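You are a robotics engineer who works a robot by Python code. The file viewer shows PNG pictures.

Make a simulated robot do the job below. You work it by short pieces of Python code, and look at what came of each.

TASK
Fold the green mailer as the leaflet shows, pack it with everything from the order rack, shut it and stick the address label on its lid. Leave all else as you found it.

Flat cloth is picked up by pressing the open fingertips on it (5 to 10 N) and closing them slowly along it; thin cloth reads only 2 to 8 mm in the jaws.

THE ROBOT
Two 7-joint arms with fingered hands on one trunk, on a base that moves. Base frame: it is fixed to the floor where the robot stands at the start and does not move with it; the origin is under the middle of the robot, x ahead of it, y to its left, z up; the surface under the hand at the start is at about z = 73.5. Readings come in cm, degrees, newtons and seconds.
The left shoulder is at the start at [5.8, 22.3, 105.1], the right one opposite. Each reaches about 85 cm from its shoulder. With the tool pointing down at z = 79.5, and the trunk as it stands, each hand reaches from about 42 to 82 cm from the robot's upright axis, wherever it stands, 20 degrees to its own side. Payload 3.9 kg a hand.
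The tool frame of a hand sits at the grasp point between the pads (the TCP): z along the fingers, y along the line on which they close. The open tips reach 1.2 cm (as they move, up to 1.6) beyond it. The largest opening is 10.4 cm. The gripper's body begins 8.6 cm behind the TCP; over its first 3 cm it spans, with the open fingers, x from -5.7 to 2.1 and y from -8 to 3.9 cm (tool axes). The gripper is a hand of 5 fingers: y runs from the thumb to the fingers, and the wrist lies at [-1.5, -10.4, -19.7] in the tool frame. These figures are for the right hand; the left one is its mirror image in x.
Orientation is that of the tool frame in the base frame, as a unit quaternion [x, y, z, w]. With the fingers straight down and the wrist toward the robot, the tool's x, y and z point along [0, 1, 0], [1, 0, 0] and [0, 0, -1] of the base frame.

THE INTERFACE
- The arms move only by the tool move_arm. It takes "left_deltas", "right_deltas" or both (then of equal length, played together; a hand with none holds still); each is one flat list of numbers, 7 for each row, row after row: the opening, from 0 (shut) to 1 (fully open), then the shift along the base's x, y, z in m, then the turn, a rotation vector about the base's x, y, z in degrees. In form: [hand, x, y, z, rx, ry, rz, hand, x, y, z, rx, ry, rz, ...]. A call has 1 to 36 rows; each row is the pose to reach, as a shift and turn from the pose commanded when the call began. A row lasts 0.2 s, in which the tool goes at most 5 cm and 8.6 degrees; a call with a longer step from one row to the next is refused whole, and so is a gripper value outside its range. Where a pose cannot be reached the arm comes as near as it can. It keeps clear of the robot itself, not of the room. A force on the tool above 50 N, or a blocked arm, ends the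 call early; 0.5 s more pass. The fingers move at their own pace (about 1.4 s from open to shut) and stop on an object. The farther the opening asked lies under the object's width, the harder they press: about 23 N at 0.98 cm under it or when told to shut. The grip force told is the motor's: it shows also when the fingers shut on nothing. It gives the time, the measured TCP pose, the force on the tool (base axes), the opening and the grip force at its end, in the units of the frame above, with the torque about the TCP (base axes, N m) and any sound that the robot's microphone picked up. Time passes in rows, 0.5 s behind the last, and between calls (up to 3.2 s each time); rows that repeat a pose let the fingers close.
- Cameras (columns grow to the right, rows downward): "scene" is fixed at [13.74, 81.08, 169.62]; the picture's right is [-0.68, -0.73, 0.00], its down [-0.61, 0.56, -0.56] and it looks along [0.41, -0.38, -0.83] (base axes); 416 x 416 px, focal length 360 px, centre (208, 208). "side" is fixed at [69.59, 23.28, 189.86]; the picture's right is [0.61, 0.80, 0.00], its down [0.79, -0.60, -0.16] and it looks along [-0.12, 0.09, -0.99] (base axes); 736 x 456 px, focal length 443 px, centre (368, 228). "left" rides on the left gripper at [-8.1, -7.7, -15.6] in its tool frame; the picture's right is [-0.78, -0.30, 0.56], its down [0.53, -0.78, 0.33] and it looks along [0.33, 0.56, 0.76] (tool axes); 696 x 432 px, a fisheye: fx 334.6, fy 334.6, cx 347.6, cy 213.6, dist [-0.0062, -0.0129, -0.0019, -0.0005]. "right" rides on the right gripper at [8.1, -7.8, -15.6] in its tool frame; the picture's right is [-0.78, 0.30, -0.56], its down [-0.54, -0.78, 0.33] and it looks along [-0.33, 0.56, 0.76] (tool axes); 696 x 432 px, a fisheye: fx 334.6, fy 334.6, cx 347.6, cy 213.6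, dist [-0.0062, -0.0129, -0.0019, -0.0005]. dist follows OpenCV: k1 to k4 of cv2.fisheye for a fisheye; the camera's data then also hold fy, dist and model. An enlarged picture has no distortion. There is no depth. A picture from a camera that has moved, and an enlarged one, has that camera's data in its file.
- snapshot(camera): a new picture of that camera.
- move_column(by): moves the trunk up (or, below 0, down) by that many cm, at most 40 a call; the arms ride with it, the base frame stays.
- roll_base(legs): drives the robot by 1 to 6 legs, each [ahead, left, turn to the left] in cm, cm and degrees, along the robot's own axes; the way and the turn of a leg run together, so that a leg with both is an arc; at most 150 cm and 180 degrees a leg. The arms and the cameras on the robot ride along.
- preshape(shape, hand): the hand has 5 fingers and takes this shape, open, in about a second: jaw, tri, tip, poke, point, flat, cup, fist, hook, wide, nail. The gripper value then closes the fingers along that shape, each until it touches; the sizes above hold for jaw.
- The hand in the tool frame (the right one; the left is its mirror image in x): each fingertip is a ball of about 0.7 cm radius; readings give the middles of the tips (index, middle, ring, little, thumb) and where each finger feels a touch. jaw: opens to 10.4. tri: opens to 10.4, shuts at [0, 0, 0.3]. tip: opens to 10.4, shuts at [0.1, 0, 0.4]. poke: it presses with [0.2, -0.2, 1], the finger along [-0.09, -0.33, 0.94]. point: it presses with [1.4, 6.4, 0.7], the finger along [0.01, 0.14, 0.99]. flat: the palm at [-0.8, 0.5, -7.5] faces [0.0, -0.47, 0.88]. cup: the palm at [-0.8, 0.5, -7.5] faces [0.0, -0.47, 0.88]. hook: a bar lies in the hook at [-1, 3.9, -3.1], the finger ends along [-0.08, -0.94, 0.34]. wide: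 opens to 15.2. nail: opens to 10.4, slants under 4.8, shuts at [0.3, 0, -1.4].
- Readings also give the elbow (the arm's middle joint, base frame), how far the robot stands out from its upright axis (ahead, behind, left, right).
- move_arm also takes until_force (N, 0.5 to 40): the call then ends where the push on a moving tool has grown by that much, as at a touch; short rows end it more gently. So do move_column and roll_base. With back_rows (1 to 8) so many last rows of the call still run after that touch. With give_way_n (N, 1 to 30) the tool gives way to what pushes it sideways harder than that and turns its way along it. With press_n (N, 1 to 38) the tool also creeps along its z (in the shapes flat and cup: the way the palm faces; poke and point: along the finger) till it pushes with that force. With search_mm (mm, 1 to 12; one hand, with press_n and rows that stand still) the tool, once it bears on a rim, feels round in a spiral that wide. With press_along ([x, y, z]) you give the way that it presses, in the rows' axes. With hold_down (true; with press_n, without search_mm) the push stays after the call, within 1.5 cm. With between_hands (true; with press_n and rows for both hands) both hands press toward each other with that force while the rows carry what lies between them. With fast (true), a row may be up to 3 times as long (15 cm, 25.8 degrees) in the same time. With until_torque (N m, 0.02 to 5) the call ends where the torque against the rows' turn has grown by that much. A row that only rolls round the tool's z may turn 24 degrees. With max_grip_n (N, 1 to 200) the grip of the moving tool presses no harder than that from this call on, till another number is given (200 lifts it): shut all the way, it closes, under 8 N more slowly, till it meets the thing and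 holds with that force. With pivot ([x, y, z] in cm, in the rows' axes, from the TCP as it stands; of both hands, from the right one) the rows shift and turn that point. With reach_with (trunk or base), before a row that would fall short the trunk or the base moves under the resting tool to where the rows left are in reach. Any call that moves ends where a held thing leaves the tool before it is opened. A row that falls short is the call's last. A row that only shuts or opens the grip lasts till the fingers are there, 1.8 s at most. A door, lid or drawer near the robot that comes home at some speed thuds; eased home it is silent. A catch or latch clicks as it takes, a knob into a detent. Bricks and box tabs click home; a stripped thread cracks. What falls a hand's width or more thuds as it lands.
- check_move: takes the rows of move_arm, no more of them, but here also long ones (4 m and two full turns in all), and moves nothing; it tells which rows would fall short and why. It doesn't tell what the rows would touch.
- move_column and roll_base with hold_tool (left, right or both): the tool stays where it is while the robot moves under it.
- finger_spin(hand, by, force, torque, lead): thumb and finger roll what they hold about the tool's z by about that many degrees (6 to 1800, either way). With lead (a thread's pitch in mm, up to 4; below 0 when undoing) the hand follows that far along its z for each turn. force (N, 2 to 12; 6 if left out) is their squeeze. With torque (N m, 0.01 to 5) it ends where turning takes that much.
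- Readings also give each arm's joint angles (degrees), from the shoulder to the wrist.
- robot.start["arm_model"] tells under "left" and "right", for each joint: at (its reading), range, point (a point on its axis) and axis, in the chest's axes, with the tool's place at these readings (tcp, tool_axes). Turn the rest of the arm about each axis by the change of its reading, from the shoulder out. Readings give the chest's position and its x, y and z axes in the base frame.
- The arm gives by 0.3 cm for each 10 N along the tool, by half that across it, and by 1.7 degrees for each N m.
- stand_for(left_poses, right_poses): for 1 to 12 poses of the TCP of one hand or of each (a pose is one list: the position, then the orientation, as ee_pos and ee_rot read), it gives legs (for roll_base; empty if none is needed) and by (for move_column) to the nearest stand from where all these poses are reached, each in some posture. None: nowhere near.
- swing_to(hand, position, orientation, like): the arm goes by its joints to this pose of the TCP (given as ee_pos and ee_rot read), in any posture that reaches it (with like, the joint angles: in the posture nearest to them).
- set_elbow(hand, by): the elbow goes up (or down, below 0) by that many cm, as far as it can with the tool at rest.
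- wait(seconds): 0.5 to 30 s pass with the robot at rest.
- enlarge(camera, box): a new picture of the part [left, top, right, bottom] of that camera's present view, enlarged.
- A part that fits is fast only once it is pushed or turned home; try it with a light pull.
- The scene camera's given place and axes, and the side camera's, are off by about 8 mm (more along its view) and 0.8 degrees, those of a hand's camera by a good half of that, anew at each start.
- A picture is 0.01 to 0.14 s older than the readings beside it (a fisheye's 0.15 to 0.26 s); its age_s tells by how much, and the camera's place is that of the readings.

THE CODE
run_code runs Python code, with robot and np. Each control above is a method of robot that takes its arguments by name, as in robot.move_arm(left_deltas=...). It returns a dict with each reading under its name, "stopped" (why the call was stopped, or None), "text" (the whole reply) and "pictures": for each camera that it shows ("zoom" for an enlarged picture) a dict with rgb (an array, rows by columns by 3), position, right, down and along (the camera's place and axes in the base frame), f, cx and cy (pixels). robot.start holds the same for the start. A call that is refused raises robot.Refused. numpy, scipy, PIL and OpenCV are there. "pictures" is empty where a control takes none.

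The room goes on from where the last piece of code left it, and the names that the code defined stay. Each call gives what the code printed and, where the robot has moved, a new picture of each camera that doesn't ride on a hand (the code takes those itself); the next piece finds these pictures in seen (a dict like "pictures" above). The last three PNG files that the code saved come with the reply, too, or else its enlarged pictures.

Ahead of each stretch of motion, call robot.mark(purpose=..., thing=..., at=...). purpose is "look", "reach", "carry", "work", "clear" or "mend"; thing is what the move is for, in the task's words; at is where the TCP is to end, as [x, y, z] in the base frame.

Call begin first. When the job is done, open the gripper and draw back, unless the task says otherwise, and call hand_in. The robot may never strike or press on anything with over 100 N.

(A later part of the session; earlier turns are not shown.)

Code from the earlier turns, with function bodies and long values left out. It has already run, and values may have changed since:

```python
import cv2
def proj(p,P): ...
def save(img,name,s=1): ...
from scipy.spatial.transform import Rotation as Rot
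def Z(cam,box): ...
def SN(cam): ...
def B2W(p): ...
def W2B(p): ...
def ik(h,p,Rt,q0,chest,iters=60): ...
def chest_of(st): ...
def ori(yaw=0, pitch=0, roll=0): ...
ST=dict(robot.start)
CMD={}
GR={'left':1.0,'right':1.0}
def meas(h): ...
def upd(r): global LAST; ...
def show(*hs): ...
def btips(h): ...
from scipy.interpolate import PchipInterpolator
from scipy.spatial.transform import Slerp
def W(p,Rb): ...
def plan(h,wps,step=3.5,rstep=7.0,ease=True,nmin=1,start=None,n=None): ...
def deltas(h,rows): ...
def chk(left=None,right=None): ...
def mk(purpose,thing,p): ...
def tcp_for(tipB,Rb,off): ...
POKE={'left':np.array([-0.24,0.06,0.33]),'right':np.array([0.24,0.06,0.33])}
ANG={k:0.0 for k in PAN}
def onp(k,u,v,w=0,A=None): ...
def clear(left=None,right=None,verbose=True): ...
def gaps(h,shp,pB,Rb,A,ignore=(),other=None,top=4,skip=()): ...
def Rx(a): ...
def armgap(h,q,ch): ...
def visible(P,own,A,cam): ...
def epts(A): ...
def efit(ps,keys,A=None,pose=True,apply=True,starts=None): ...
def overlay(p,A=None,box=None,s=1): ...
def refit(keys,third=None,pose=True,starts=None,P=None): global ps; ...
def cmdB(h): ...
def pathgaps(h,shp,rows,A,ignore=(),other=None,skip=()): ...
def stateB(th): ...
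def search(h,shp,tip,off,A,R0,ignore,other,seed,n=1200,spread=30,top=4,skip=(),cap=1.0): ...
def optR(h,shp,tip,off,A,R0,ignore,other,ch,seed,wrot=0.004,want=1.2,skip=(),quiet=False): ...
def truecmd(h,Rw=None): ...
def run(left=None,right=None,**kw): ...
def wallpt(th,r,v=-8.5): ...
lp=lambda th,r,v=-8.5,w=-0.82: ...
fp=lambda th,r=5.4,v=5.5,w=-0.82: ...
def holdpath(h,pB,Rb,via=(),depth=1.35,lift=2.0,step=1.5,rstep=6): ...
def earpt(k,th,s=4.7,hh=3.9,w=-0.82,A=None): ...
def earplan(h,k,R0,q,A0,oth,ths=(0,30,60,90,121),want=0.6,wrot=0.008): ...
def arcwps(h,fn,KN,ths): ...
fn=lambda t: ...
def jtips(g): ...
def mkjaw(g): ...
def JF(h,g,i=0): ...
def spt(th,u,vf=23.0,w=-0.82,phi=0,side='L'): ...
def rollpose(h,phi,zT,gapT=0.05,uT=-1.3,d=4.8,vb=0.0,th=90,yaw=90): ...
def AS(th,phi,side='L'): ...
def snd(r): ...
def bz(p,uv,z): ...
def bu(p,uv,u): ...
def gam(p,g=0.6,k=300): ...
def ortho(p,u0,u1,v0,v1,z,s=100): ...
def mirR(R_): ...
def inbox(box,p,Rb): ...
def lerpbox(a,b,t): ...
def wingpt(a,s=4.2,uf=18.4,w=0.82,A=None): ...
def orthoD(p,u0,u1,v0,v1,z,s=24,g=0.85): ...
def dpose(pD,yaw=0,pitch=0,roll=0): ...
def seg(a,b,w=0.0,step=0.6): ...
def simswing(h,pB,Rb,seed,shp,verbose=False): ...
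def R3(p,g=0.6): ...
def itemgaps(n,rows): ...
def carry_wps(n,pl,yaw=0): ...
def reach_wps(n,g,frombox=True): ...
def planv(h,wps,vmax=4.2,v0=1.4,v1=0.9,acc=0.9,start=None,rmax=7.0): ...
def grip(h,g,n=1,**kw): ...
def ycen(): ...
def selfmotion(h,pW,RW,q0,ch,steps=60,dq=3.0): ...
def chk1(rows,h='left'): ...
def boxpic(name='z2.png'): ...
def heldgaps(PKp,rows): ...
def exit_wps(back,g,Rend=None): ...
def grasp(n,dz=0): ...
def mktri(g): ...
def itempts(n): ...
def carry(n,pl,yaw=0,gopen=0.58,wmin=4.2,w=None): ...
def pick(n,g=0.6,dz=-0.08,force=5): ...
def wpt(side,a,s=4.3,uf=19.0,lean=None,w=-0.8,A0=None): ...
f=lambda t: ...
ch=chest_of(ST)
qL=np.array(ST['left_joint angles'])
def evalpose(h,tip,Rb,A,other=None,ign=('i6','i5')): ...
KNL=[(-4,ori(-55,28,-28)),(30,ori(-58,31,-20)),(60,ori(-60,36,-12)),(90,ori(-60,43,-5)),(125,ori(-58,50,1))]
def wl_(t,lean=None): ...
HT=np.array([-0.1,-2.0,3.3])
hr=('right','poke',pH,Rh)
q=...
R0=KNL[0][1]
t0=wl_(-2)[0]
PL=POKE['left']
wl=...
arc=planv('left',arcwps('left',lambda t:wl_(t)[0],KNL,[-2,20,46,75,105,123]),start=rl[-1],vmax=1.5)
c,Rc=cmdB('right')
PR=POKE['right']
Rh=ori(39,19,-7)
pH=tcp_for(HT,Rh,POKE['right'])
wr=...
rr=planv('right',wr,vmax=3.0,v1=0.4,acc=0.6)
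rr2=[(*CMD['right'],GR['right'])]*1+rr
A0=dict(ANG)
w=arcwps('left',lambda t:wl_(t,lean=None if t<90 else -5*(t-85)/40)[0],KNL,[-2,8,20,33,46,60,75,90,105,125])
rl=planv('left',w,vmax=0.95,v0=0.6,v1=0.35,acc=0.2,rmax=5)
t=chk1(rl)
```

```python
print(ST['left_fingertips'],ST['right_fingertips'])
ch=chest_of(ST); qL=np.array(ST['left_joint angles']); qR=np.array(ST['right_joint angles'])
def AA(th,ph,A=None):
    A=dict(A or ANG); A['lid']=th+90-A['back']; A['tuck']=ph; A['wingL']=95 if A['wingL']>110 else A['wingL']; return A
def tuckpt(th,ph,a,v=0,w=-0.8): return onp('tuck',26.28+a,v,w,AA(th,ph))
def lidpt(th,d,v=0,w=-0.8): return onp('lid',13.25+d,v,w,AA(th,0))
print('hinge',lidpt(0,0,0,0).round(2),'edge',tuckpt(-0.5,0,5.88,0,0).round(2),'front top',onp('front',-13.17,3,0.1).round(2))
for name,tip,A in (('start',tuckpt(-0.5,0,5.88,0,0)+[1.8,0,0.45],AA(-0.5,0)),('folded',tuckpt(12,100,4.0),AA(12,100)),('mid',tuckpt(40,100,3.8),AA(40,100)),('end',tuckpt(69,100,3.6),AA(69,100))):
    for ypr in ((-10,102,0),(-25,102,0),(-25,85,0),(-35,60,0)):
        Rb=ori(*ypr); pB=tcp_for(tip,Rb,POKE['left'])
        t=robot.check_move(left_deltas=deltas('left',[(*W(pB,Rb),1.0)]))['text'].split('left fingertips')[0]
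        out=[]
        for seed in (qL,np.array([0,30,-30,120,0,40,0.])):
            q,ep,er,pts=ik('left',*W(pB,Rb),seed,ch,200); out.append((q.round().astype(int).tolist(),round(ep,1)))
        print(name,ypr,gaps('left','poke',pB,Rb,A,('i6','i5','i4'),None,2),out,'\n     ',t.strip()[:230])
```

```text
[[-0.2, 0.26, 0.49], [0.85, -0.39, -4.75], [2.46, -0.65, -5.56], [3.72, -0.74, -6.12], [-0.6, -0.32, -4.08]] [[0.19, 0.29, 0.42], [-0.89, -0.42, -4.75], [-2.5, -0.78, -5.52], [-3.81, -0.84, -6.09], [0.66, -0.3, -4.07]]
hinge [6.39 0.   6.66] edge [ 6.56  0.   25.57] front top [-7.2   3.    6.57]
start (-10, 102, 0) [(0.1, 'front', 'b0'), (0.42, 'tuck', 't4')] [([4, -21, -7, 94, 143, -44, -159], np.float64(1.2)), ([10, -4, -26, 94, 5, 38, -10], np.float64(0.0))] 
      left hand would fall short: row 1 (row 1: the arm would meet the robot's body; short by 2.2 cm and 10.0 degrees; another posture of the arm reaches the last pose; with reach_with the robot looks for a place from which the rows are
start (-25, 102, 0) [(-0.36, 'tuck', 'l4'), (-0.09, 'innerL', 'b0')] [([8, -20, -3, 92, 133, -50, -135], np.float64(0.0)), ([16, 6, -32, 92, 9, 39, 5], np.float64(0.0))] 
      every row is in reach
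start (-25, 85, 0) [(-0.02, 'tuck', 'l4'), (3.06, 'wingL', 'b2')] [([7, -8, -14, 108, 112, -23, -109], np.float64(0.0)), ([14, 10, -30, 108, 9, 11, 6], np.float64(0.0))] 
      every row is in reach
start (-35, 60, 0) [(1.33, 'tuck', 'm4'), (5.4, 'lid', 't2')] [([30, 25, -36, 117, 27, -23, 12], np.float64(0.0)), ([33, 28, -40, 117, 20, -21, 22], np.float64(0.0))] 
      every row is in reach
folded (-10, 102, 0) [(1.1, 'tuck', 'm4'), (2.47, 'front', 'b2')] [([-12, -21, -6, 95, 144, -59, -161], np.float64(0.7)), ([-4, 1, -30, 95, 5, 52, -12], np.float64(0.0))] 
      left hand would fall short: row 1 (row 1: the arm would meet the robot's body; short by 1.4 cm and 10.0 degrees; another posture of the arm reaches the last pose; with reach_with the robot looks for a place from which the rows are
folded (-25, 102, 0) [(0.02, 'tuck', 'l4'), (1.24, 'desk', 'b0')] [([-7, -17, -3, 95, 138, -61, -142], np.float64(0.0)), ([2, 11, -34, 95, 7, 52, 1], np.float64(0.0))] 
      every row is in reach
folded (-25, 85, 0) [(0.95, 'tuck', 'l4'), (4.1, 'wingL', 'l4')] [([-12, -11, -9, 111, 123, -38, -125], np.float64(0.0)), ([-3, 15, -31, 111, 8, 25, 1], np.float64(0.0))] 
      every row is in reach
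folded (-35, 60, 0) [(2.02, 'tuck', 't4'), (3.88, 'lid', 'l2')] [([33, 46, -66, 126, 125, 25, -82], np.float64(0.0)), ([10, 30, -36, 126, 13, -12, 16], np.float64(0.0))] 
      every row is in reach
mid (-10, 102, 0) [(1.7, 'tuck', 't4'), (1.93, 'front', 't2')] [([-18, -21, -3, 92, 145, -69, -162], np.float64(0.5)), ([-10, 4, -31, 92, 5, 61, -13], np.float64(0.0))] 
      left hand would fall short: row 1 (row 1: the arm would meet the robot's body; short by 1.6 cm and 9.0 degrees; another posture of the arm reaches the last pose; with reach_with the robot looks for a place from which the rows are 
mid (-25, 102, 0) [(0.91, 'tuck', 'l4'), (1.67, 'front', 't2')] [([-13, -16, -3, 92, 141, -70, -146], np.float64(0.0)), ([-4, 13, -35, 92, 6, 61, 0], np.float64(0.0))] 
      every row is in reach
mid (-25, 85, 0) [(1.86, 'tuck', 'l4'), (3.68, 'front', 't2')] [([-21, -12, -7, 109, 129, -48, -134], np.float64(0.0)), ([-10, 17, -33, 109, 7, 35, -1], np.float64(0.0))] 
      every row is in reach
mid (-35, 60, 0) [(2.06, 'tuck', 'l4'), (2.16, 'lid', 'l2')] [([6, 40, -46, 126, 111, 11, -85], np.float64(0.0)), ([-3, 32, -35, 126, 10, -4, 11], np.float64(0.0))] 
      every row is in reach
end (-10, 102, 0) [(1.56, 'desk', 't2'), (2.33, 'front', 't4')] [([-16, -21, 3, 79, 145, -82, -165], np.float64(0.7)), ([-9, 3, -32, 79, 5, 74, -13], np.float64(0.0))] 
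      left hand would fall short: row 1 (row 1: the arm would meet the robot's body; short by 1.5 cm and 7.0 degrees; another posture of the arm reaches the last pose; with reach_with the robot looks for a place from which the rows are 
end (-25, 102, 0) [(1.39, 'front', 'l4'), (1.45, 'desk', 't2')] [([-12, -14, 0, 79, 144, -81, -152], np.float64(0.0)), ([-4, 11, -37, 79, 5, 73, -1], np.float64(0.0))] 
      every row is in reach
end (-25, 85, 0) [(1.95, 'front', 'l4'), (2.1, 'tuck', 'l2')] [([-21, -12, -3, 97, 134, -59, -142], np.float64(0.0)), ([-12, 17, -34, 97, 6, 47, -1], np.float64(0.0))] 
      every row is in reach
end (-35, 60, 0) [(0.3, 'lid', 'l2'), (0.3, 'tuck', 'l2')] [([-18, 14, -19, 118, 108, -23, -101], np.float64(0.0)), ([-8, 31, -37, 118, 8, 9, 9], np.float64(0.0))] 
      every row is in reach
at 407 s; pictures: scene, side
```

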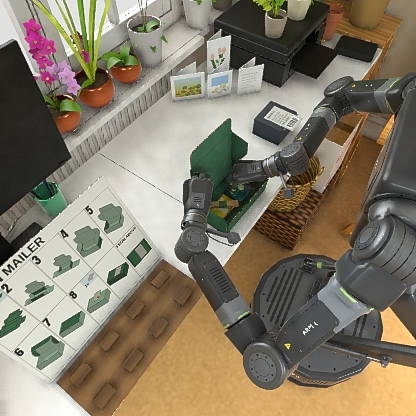

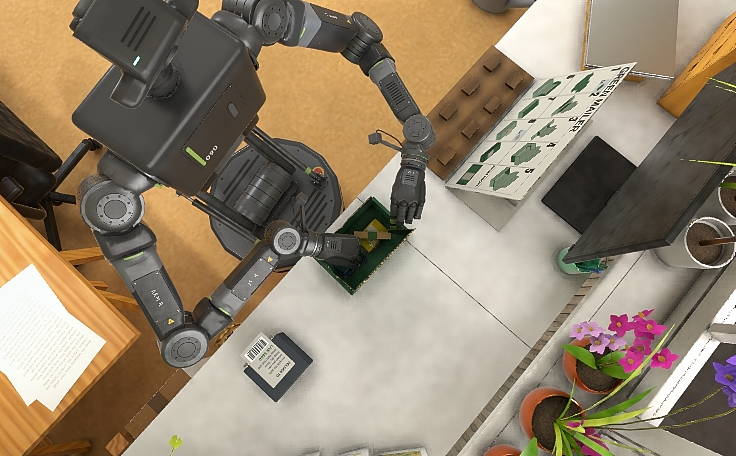

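```python
POKE['left']=np.array([-0.22,0.22,0.45]); POKE['right']=np.array([0.22,0.22,0.42])
V0=-3.0
seedA=np.array([63,49,-78,70,-16,69,94.])
for th,d,R0 in ((-0.5,3.0,ori(112,45,15)),(20,2.8,ori(100,45,10)),(45,2.5,ori(92,42,5)),(70,2.2,ori(88,42,0))):
    print(th); optR('right','poke',lidpt(th,d,V0),POKE['right'],AA(th,0 if th<5 else 100),R0,('i6','i5','i4'),None,ch,seedA,want=0.8)
for ypr in ((-12,96,0),(-16,96,0),(-20,96,0),(-20,96,-8),(-16,98,-8)):
    Rb=ori(*ypr); tip=tuckpt(-0.5,0,5.88,V0,0)+[1.5,0,0.6]; pB=tcp_for(tip,Rb,POKE['left'])
    q,ep,er,pts=ik('left',*W(pB,Rb),np.array([10,-4,-26,94,5,38,-10.]),ch,200)
    print(ypr,gaps('left','poke',pB,Rb,AA(-0.5,0),('i6','i5','i4','i3'),None,4),q.round().astype(int).tolist(),W2B(pts[3]).round())
```

```text
-0.5
  ypr [109.  43.  26.] rot 11.0 [(0.73, 'lid', 'i3'), (1.62, 'wingR', 't3'), (3.38, 'tuck', 'i0')] [67, 25, -83, 46, -20, 79, 97] 0.0 (6.1, 'disp')
20
  ypr [108.  42.  13.] rot 9.0 [(0.79, 'lid', 't4'), (1.53, 'wingR', 't3'), (3.05, 'sideR', 't2')] [65, 32, -81, 61, -23, 68, 88] 0.0 (6.1, 'disp')
45
  ypr [98. 37.  8.] rot 9.0 [(0.78, 'lid', 't4'), (1.3, 'wingR', 't3'), (2.73, 'innerR', 't2')] [65, 41, -84, 79, -26, 48, 91] 0.0 (6.7, 'disp')
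70
  ypr [89. 38.  2.] rot 4.0 [(0.79, 'lid', 't4'), (0.92, 'wingR', 't2'), (1.7, 'innerR', 't2')] [60, 46, -82, 90, -26, 33, 85] 0.0 (5.4, 'disp')
(-12, 96, 0) [(1.06, 'tuck', 'm4'), (2.39, 'front', 'b0'), (2.53, 'lid', 't2'), (5.72, 'innerL', 'b0')] [8, -6, -29, 99, 5, 29, -12] [-38.  12.   8.]
(-16, 96, 0) [(0.89, 'tuck', 'r4'), (2.24, 'front', 'b0'), (2.47, 'lid', 't2'), (4.72, 'innerL', 'b0')] [10, -3, -30, 99, 6, 28, -8] [-38.  14.   8.]
(-20, 96, 0) [(0.63, 'tuck', 'l4'), (2.08, 'front', 'b0'), (2.39, 'lid', 't2'), (3.8, 'innerL', 'b0')] [12, 0, -31, 98, 7, 28, -3] [-37.  16.   8.]
(-20, 96, -8) [(0.5, 'tuck', 'l3'), (2.15, 'front', 'b0'), (2.66, 'lid', 't2'), (4.97, 'innerL', 'b0')] [9, -4, -30, 98, 10, 28, -3] [-38.  13.   8.]
(-16, 98, -8) [(0.87, 'tuck', 'l3'), (1.55, 'front', 'b0'), (2.47, 'lid', 't2'), (5.65, 'innerL', 'b0')] [8, -7, -29, 96, 9, 32, -7] [-38.  11.   8.]
at 407 s; pictures: none, as the robot has not moved
```

```python
PL=POKE['left']; PR=POKE['right']; FD=np.array([0.09,-0.33,0.94])
KNB=[(0,ori(-18,96,0)),(50,ori(-20,102,0)),(85,ori(-22,102,0)),(110,ori(-22,100,0)),(175,ori(-24,88,0))]
slB=Slerp([k[0] for k in KNB],Rot.from_matrix([k[1] for k in KNB]))
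def hookpose(th,ph,L=1.5,dz=0,v=V0):
    Rb=slB(np.clip(th+ph,0,175)).as_matrix(); f=Rb@FD; f2=np.array([f[0],0,f[2]]); f2/=np.linalg.norm(f2); n=np.array([-f2[2],0,f2[0]])
    tip=tuckpt(th,ph,5.88,v,0)+0.85*n+L*f2-[0,0,dz]; return tcp_for(tip,Rb,PL),Rb
f=lambda t:wl_(t,lean=-5*max(0,t-85)/40)[0]
POKE['left']=np.array([-0.24,0.06,0.33]); rel=arcwps('left',f,KNL,[112,98,86,76]); POKE['left']=PL
rl1=planv('left',rel,vmax=0.75,v0=0.4,v1=0.7,acc=0.15,rmax=5)
hp,hR=hookpose(-0.5,0,dz=-0.7)
wl=[(tcp_for([0.0,13.6,16.0],ori(-52,42,-4),PL),ori(-52,42,-4)),(tcp_for([-2.0,10.5,22.5],ori(-36,52,0),PL),ori(-36,52,0)),(tcp_for([0.5,3.5,27.5],ori(-26,72,0),PL),ori(-26,72,0)),(hp+[-2.2,0.8,1.2],ori(-19,92,0)),(hp,hR)]
rl2=planv('left',wl,vmax=3.0,v0=1.0,start=rl1[-1],rmax=6.5)
KNA=[(-1,ori(110,43,26)),(20,ori(108,42,14)),(45,ori(99,37,8)),(70,ori(92,36,3)),(90,ori(90,32,0))]
slA=Slerp([k[0] for k in KNA],Rot.from_matrix([k[1] for k in KNA]))
def Apose(th,d,pre=0,v=V0):
    Rb=slA(np.clip(th,-1,90)).as_matrix(); return tcp_for(lidpt(th,d,v,-0.8+pre),Rb,PR),Rb
c,Rc=cmdB('right'); ap,aR=Apose(-0.5,3.0,-0.6)
wr=[(c+[0,0,3.0],Rc),(c+[-1.9,-0.6,6.4],Rc),(tcp_for([-4.7,-8.6,11.6],ori(48,27,-4),PR),ori(48,27,-4)),(tcp_for([-1.4,-13.8,12.4],ori(72,38,3),PR),ori(72,38,3)),(tcp_for([6.0,-14.0,12.0],ori(94,42,14),PR),ori(94,42,14)),(tcp_for([9.2,-9.5,11.0],ori(106,43,22),PR),ori(106,43,22)),(ap,aR)]
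rr=planv('right',wr,vmax=3.8)
An=AA(-0.5,0)
print(len(rl1),len(rl2),len(rr),pathgaps('left','poke',rl2,An),pathgaps('right','poke',rr[2:],An,skip=('floor',)))
tog=planv('left',[hookpose(*x) for x in ((0,0),(5,3),(4,20),(3,40),(3,60),(3,80))]+[(tcp_for(tuckpt(th,100,a,V0),slB(th+100).as_matrix(),PL),slB(th+100).as_matrix()) for th,a in ((3,4.2),(20,4),(45,3.6),(70,3.2))],start=rl2[-1],vmax=3)
print(chk1(rl1+rl2),'|',chk1(rl1+rl2+tog)); print(chk1(rr,'right'))
rrp=[(*CMD['right'],GR['right'])]*(len(rl1)-2)+rr; clear(rl1+rl2,rrp)
```

```text
7 15 19 [(0.67, 'tuck', 'r4', 14), (2.1, 'wingL', 'i6', 0), (2.54, 'lid', 't2', 14), (2.67, 'front', 'b0', 14), (4.62, 'innerL', 'b0', 14)] [(0.63, 'lid', 'i6', 16), (1.57, 'wingR', 'l2', 2), (2.49, 'back', 'i6', 16), (3.51, 'front', 't4', 0), (3.93, 'tuck', 'i0', 16)]
every row is in reach | every row is in reach
every row is in reach
left end q [ 13.   2. -34.  99.  18.  28. -15.] elbow D [-43.  18.   8.] ikerr 0.0
right end q [ 71.  23. -93.  41. -11.  81.  94.] elbow D [-13. -34.  28.] ikerr 0.0
near: {} arms (12.1, 23, 9, 5)
at 407 s; pictures: scene, side
```

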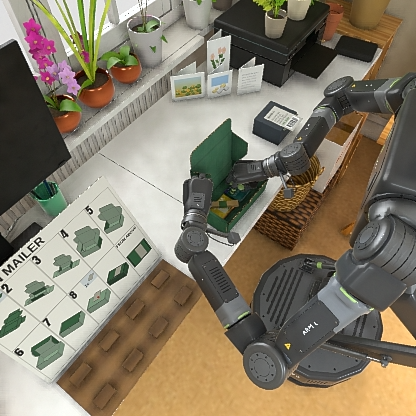

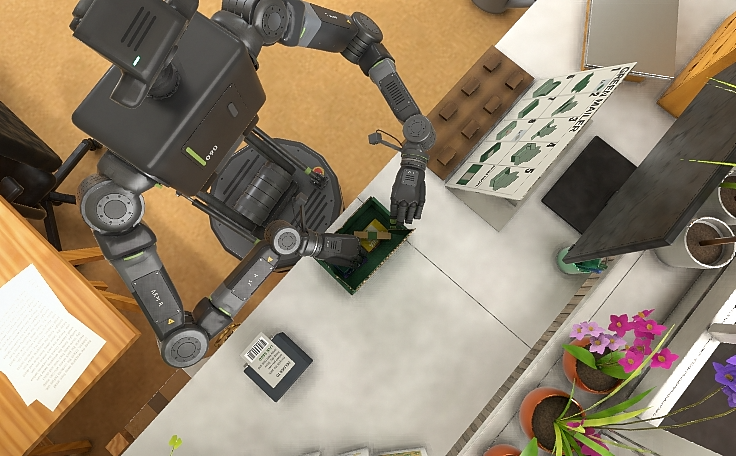

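```python
rrp=[(*CMD['right'],GR['right'])]*(len(rl1)-1)+rr
t=chk(rl1+rl2,rrp); assert 'every row' in t
mk('reach','tuck flap of the mailer lid',hp)
r=run(rl1+rl2,rrp); show(); print(btips('left')[0].round(2),btips('right')[0].round(2),ST['left_fingertips'][0],ST['right_fingertips'][0])
ANG['wingL']=95
refit(['lid','tuck','wingL','wingR'],starts=[{'wingL':a,'lid':-3} for a in (88,96,102)])
pa=SN('left'); save(pa['rgb'],'z3.png',1.5)
```

```text
check: every row is in reach
left fingertips at the last pose, as now bent (base frame): [[66.0, 28.1, 100.4], [61.2, 29.9, 99.2], [60.8, 31.7, 98.8], [60.4, 33.0, 98.6], [61.6, 28.4, 99.3]]
right fingertips at the last pose, as now bent (base frame): [[65.7, 28.1, 83.2], [69.8, 25.8, 85.6], [71.5, 25.9, 85.3], [72.9, 26.1, 85.1], [68.2, 25.4, 86.0]]
t 413.8 stopped: None {"left joints allow a turn about the tool's z of": [240.0, -20.0], "right joints allow a turn about the tool's z of": [80.0, -10.0]}
left B [ 7.97 -2.63 26.58] ypr [-18.4  95.9   0.1] F [ 0.8 -0.6  0.7] w 0.0 gf 0.0 q [ 14   4 -36 100  23  29 -19]
right B [ 7.98 -3.3   9.68] ypr [109.9  43.1  25.6] F [-1.1  0.4  0.8] w 0.0 gf 0.0 q [ 69  24 -87  44 -17  80  96]
[ 8.11 -2.98 26.66] [ 7.57 -3.27  9.64] [-0.28, 0.05, 0.25] [0.32, -0.01, 0.26]
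efit 0.107 box in desk frame [-6.93 -0.36  0.  ] -2.7 {'lid': -4, 'tuck': 3, 'wingL': 88, 'wingR': 84}
at 414 s; pictures: scene, side, z1.png, z2.png, z3.png
```

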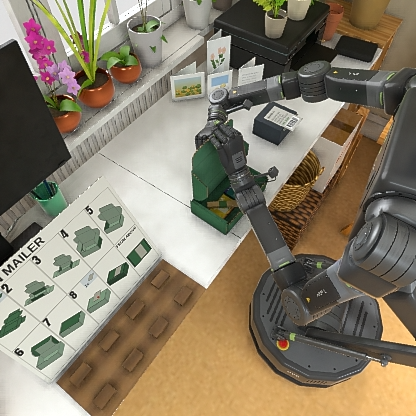

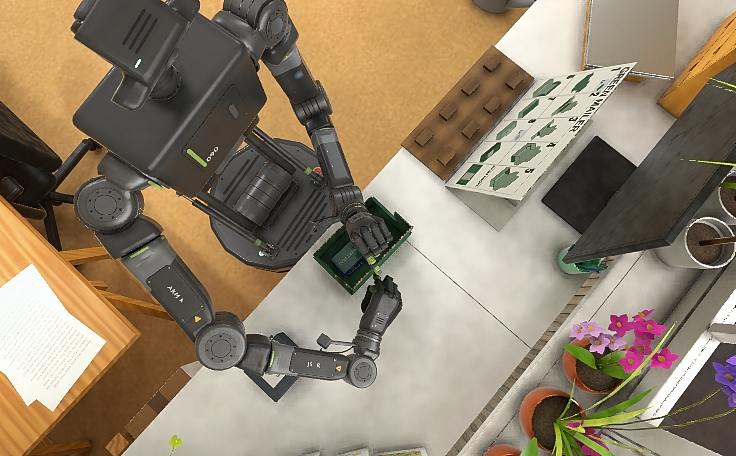

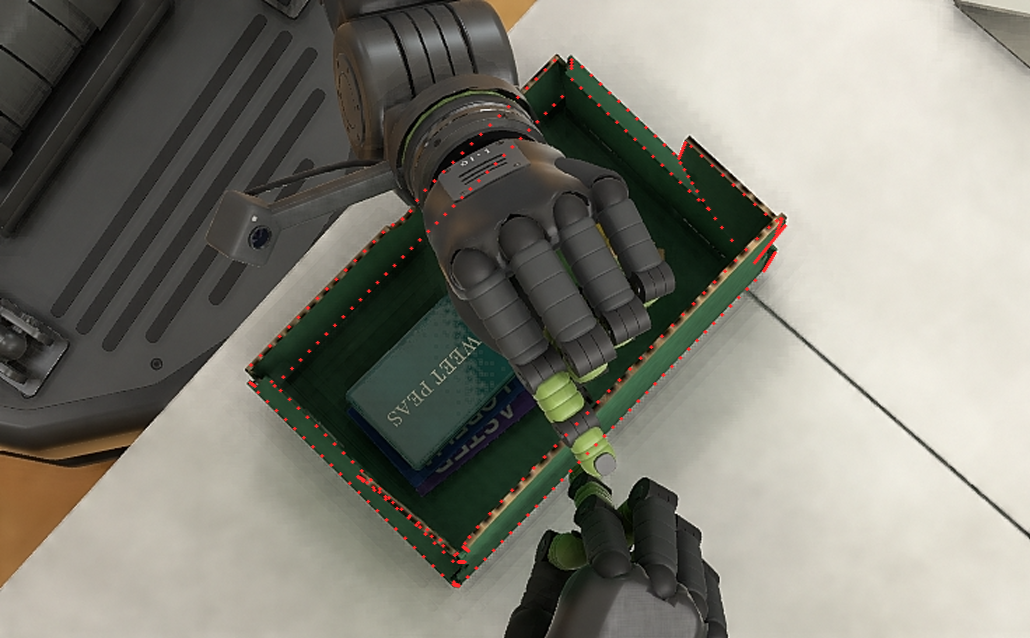

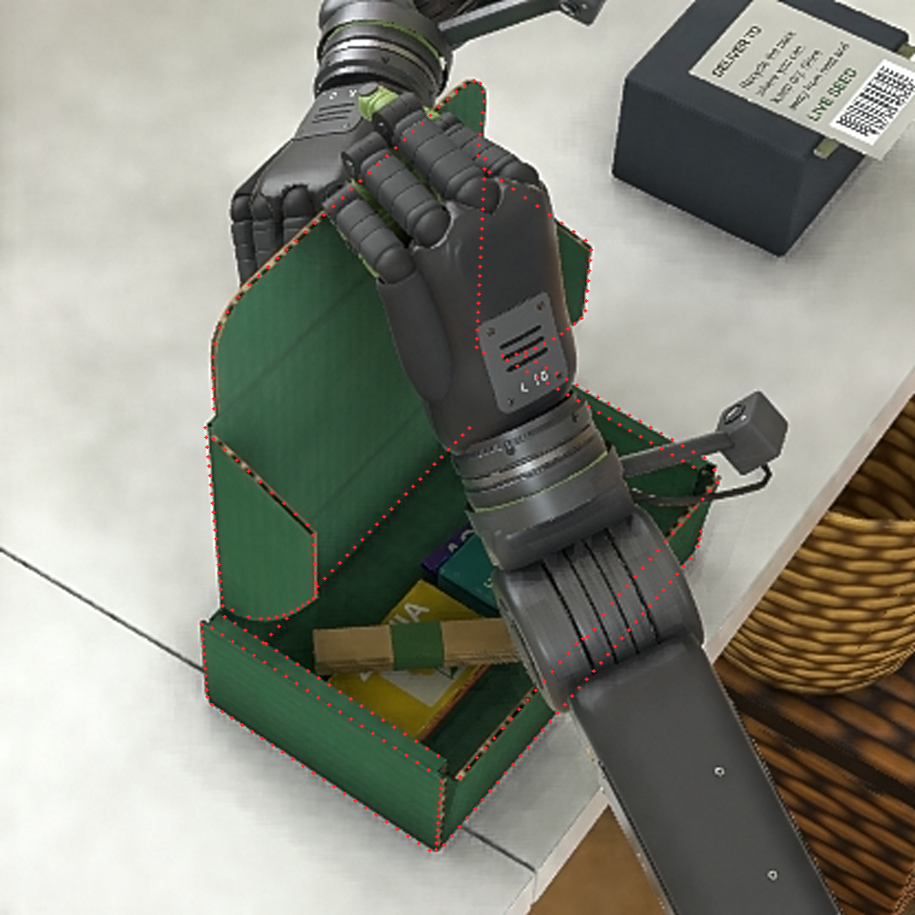

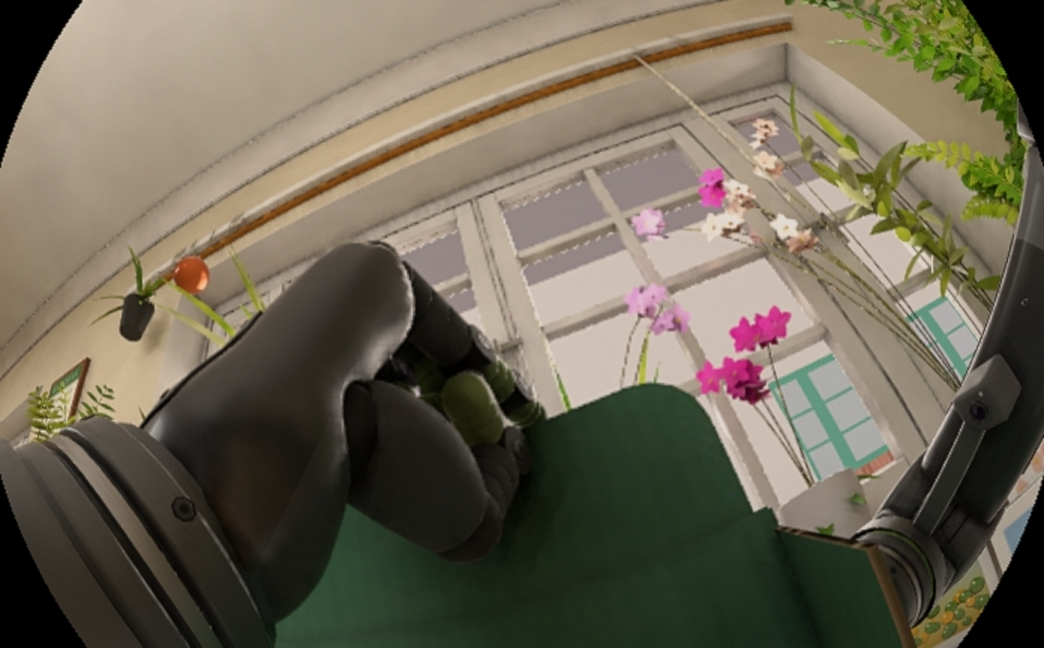

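```python
w=[hookpose(th,ph,dz=dz) for th,ph,dz in ((-1,2,0.3),(2.5,3,0.4),(5,6,0.45),(5,20,0.5),(3,40,0.5),(3,56,0.4))]
rl=planv('left',w,vmax=0.7,v0=0.4,v1=0.3,acc=0.15,rmax=3)
rr=plan('right',[Apose(3,3.0,0.0)],n=5)
t=chk(rl,rr); print(len(rl)); assert 'every row' in t
mk('work','fold the tuck flap',w[-1][0])
r=run(rl,rr); show(); print(btips('left')[0].round(2),btips('right')[0].round(2),ST['left_fingertips'][0],ST['right_fingertips'][0])
refit(['lid','tuck'],starts=[{'tuck':a,'lid':l} for a in (0,25,45,60) for l in (0,8,16)])
pa=SN('left'); save(pa['rgb'],'z3.png',1.2)
```

```text
check: every row is in reach
left fingertips at the last pose, as now bent (base frame): [[60.1, 27.2, 96.4], [55.6, 29.2, 94.8], [55.3, 31.0, 94.4], [55.0, 32.3, 94.2], [55.9, 27.7, 95.1]]
right fingertips at the last pose, as now bent (base frame): [[65.1, 27.6, 83.1], [68.9, 25.4, 85.8], [70.7, 25.5, 85.5], [72.1, 25.7, 85.3], [67.3, 25.1, 86.1]]
13
t 417.1 stopped: None {'left_touch': [[-0.6, 0.1, -1.12], None, None, None, None], 'right_touch': [[0.58, 0.38, 1.02], None, None, None, None], "left joints allow a turn about the tool's z of": [250.0, -40.0], "right joints allow a turn about the tool's z of": [80.0, -30.0]}
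left B [ 1.74 -2.39 23.14] ypr [-20.3 102.2  -0.1] F [-2.8  1.2  7. ] w 0.0 gf 0.2 q [  8  10 -41  99  20  44 -15]
right B [ 7.38 -3.34  9.84] ypr [109.4  43.   23.8] F [ 2.7 -0.1  1.9] w 0.0 gf 0.1 q [ 68  28 -86  52 -18  75  95]
[ 1.85 -3.07 23.14] [ 7.04 -3.22  9.83] [-0.6, -0.07, 0.33] [0.25, 0.08, 0.24]
efit 0.109 box in desk frame [-6.93 -0.35  0.  ] -2.6 {'lid': 1, 'tuck': 63}
at 421 s; pictures: scene, side, z1.png, z2.png, z3.png
```

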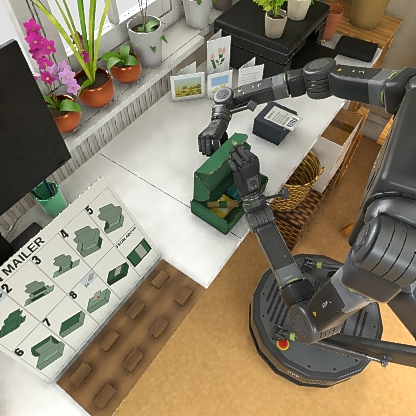

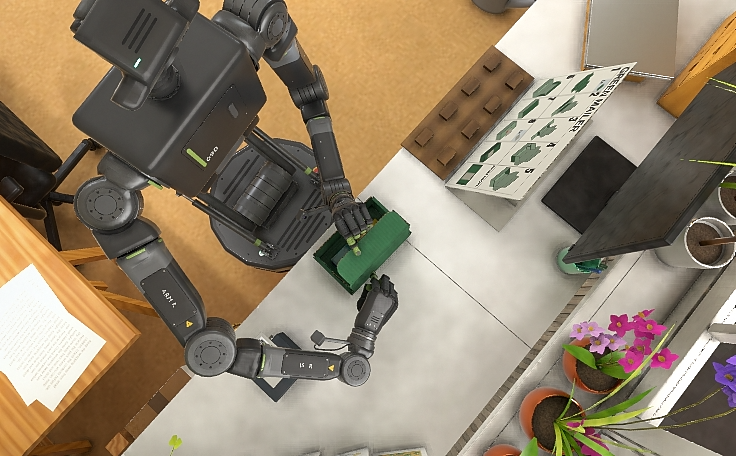

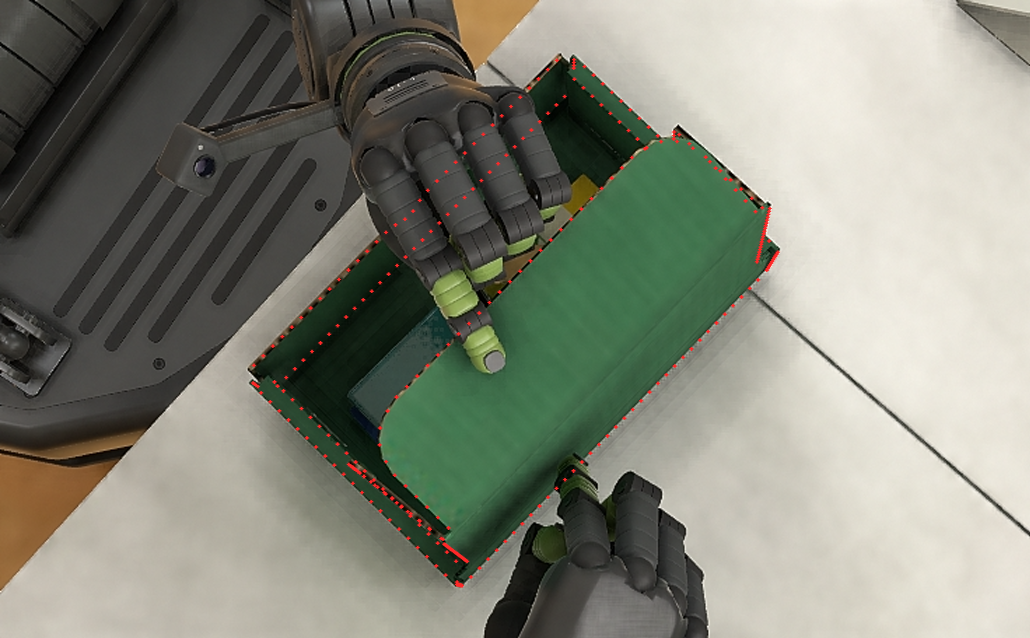

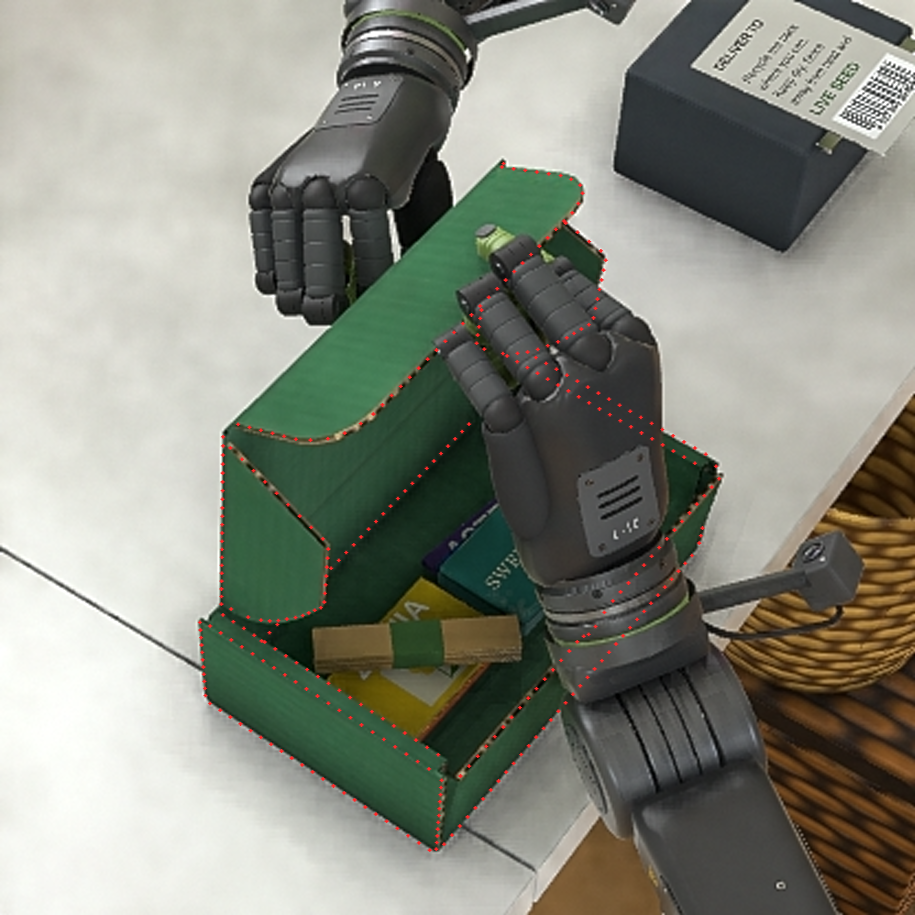

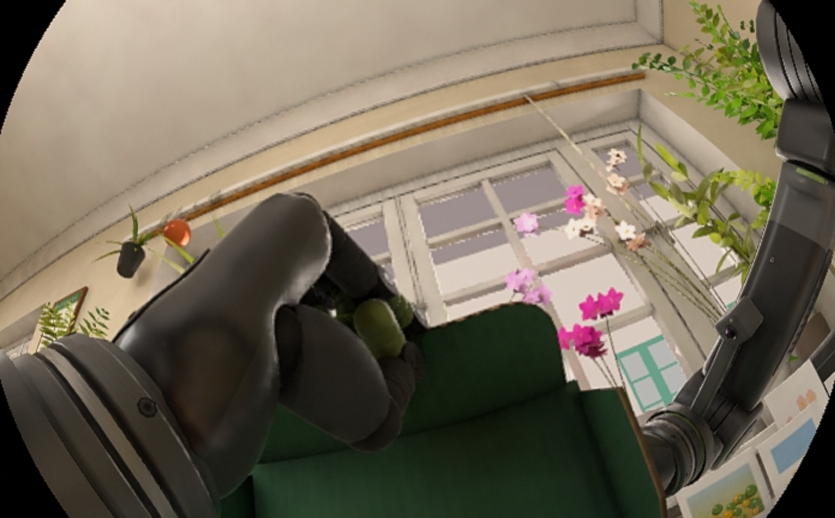

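```python
def dots(p,Ps,s=1,A=None,rad=0.7):
    im=overlay(p,A,s=s)
    for P in Ps:
        Pw=B2W(P); uv=proj(p,Pw[None])[0]*s; rr_=p['f']*s*rad/np.dot(Pw-p['position'],p['along'])
        cv2.circle(im,(int(uv[0]),int(uv[1])),int(rr_),(255,255,0),1,cv2.LINE_AA)
    return im
def touchB(h):
    t=LAST.get(h+'_touch'); p,R_=meas(h)
    return [None if x is None else W2B(p+R_@np.array(x)).round(2) for x in t] if t else None
Ps=[btips('left')[0],btips('right')[0]]
print(touchB('left'),touchB('right'),tuckpt(3.5,63,5.88,-2.6,0).round(2))
for i,(cam,hw) in enumerate((('side',35),('scene',28))):
    c=proj(SN(cam),B2W([3,0,20])[None])[0]; pz=Z(cam,[int(c[0]-hw*1.4),int(c[1]-hw*1.2),int(c[0]+hw*1.4),int(c[1]+hw*1.2)]); save(dots(pz,Ps,1.3 if i==0 else 2),'z%d.png'%(i+1))
pz=Z('left',[200,150,580,432]); save(dots(pz,Ps[:1],1.3),'z3.png')
```

```text
[array([ 0.49, -2.58, 23.  ]), None, None, None, None] [array([ 6.36, -2.68,  9.63]), None, None, None, None] [ 0.21 -2.6  22.01]
at 425 s; pictures: z1.png, z2.png, z3.png
```

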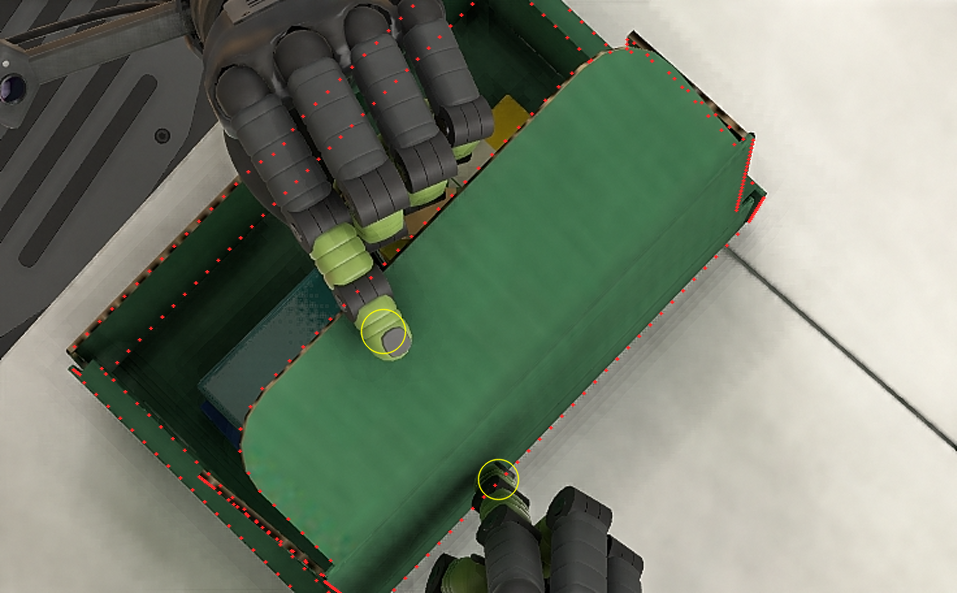

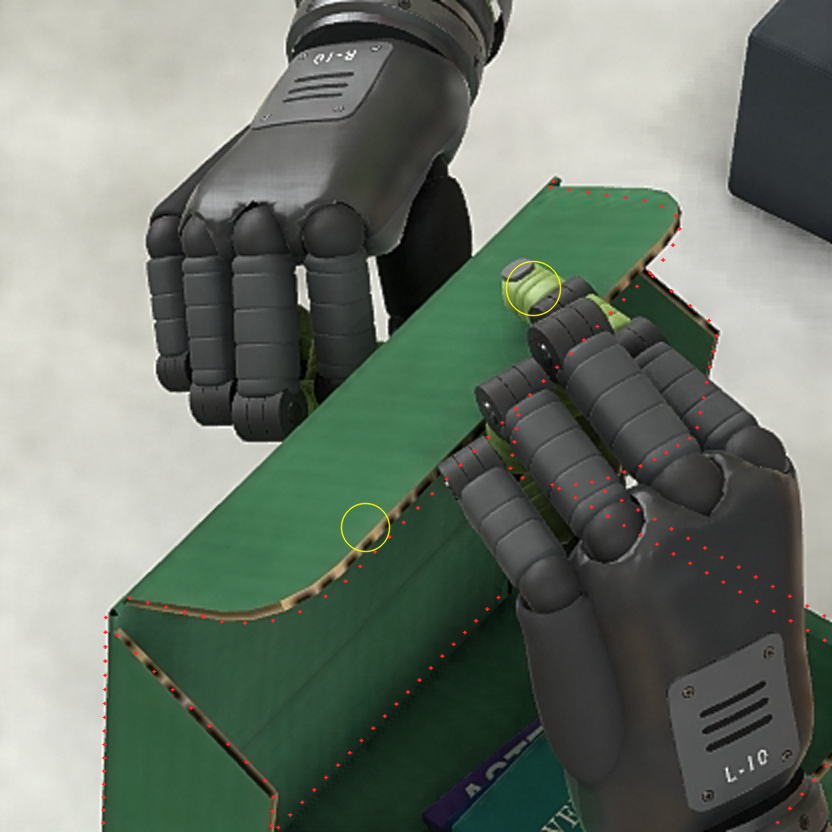

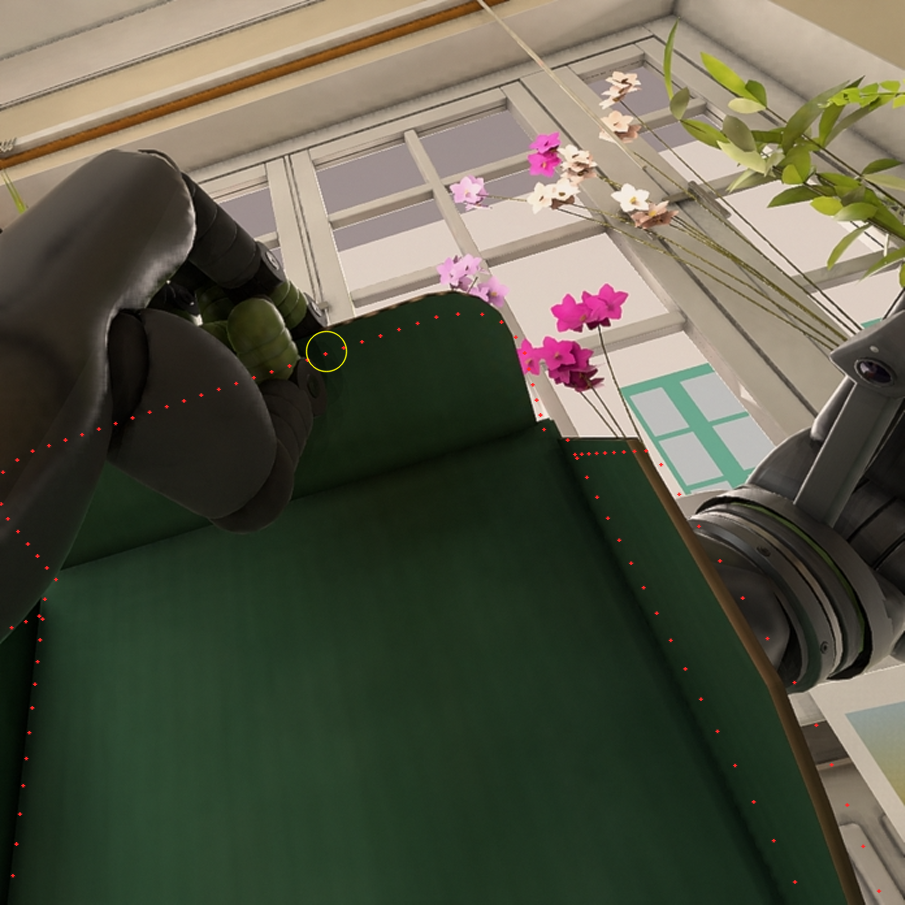

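```python
def facepose(th,ph,a,pre=0.3,v=V0,dv=0.0):
    Rb=slB(np.clip(th+ph,0,175)).as_matrix(); return tcp_for(tuckpt(th,ph,a,v+dv,-0.8+pre),Rb,PL),Rb
KB=[(3,68,None),(3,80,None),(5,89,4.35),(10,95,4.25),(20,96,4.1),(31,96,3.95),(42,96,3.8)]
wB=[hookpose(th,ph,dz=0.35) if a is None else facepose(th,ph,a) for th,ph,a in KB]
wA=[Apose(th,3.0-0.012*th,0.35*min(1,max(0,th-3)/35)) for th,ph,a in KB]
def together(wB,wA,step=0.8,v0=0.4,v1=0.35,acc=0.15):
    PB=np.array([cmdB('left')[0]]+[w[0] for w in wB]); PA=np.array([cmdB('right')[0]]+[w[0] for w in wA])
    RB=Rot.from_matrix([cmdB('left')[1]]+[w[1] for w in wB]); RA=Rot.from_matrix([cmdB('right')[1]]+[w[1] for w in wA])
    s=np.concatenate([[0],np.cumsum(np.maximum(np.linalg.norm(np.diff(PB,axis=0),axis=1),np.linalg.norm(np.diff(PA,axis=0),axis=1)))]); L=s[-1]
    for N in range(1,200):
        k=np.arange(N); v=np.minimum(step,np.minimum(v0+acc*k,v1+acc*k[::-1]))
        if v.sum()>=L: break
    t=np.clip(np.cumsum(v)/v.sum()*L,0,L)
    mkr=lambda P,R_,h:[(*W(p,r.as_matrix()),GR[h]) for p,r in zip(PchipInterpolator(s,P)(t),Slerp(s,R_)(t))]
    return mkr(PB,RB,'left'),mkr(PA,RA,'right')
rl,rr=together(wB,wA,step=0.9); print(len(rl)); print([w[0].round(1).tolist() for w in wB])
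for (th,ph,a),b,a_ in zip(KB,wB,wA): print(th,ph,gaps('left','poke',*b,AA(th,ph),('i6','i5','i4'),('right','poke',*a_),2),gaps('right','poke',*a_,AA(th,ph),('i6','i5','i4'),None,2))
t=chk(rl,rr); assert 'every row' in t
mk('work','fold the tuck flap and lower the lid',wB[-1][0])
r=run(rl,rr); show(); snd(r); print(btips('left')[0].round(2),btips('right')[0].round(2),ST['left_fingertips'][0],ST['right_fingertips'][0],touchB('left'),touchB('right'))
refit(['lid','tuck'],starts=[{'tuck':a,'lid':l} for a in (85,97) for l in (34,42,50)])
pa=SN('left'); save(overlay(pa,s=1.4),'z3.png')
```

```text
17
[[1.5, -2.7, 21.6], [1.2, -2.6, 20.4], [0.6, -2.6, 19.5], [-0.4, -2.6, 18.6], [-2.3, -2.6, 17.3], [-4.1, -2.6, 15.6], [-5.6, -2.6, 13.6]]
3 68 [(0.26, 'tuck', 'l3'), (1.58, 'front', 'b0')] [(0.81, 'lid', 'i3'), (1.7, 'wingR', 't3')]
3 80 [(0.19, 'tuck', 'l3'), (1.22, 'front', 'b1')] [(0.81, 'lid', 'i3'), (1.7, 'wingR', 't3')]
5 89 [(0.35, 'tuck', 'l3'), (1.4, 'front', 'b1')] [(0.83, 'lid', 't4'), (1.68, 'wingR', 't3')]
10 95 [(0.49, 'tuck', 'l4'), (2.03, 'front', 'b2')] [(0.79, 'lid', 't4'), (1.62, 'wingR', 't3')]
20 96 [(0.49, 'tuck', 'l4'), (3.01, 'front', 'b2')] [(0.69, 'lid', 't4'), (1.46, 'wingR', 't3')]
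31 96 [(0.71, 'tuck', 'l4'), (2.98, 'front', 't2')] [(0.53, 'lid', 't4'), (1.21, 'wingR', 't3')]
42 96 [(1.11, 'tuck', 'l4'), (2.41, 'front', 't2')] [(0.47, 'lid', 't4'), (1.07, 'wingR', 't3')]
check: every row is in reach
left fingertips at the last pose, as now bent (base frame): [[52.5, 26.0, 86.6], [48.1, 28.4, 86.5], [47.7, 30.1, 86.0], [47.5, 31.4, 85.9], [48.4, 26.8, 86.5]]
right fingertips at the last pose, as now bent (base frame): [[63.1, 27.3, 82.3], [65.7, 24.6, 85.8], [67.5, 24.5, 86.0], [68.9, 24.5, 86.2], [64.1, 24.6, 85.6]]
t 430.1 stopped: None {'left_touch': [[0.17, -0.68, 0.58], None, None, None, None], 'right_touch': [[0.54, 0.01, 0.94], None, None, None, None], "left joints allow a turn about the tool's z of": [220.0, -50.0], "right joints allow a turn about the tool's z of": [250.0, -360.0]}
left B [-5.76 -2.79 13.67] ypr [-22.8  94.9  -0.1] F [-2.9  0.2  2.5] w 0.0 gf 0.1 q [ -3  16 -44  98  18  52 -15]
right B [ 5.38 -3.31  9.09] ypr [99.9 37.5  8.9] F [1.  0.6 3.3] w 0.0 gf 0.1 q [ 66  41 -85  78 -24  50  89]
SOUND []
[-5.87 -3.19 12.93] [ 5.11 -3.07  8.96] [-0.42, -0.74, -0.01] [0.2, 0.12, 0.3] [array([-5.11, -2.88, 13.04]), None, None, None, None] [array([ 4.64, -2.85,  8.44]), None, None, None, None]
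efit 0.093 box in desk frame [-6.96 -0.33  0.  ] -2.8 {'lid': 44, 'tuck': 93}
at 430 s; pictures: scene, side, z1.png, z2.png, z3.png
```

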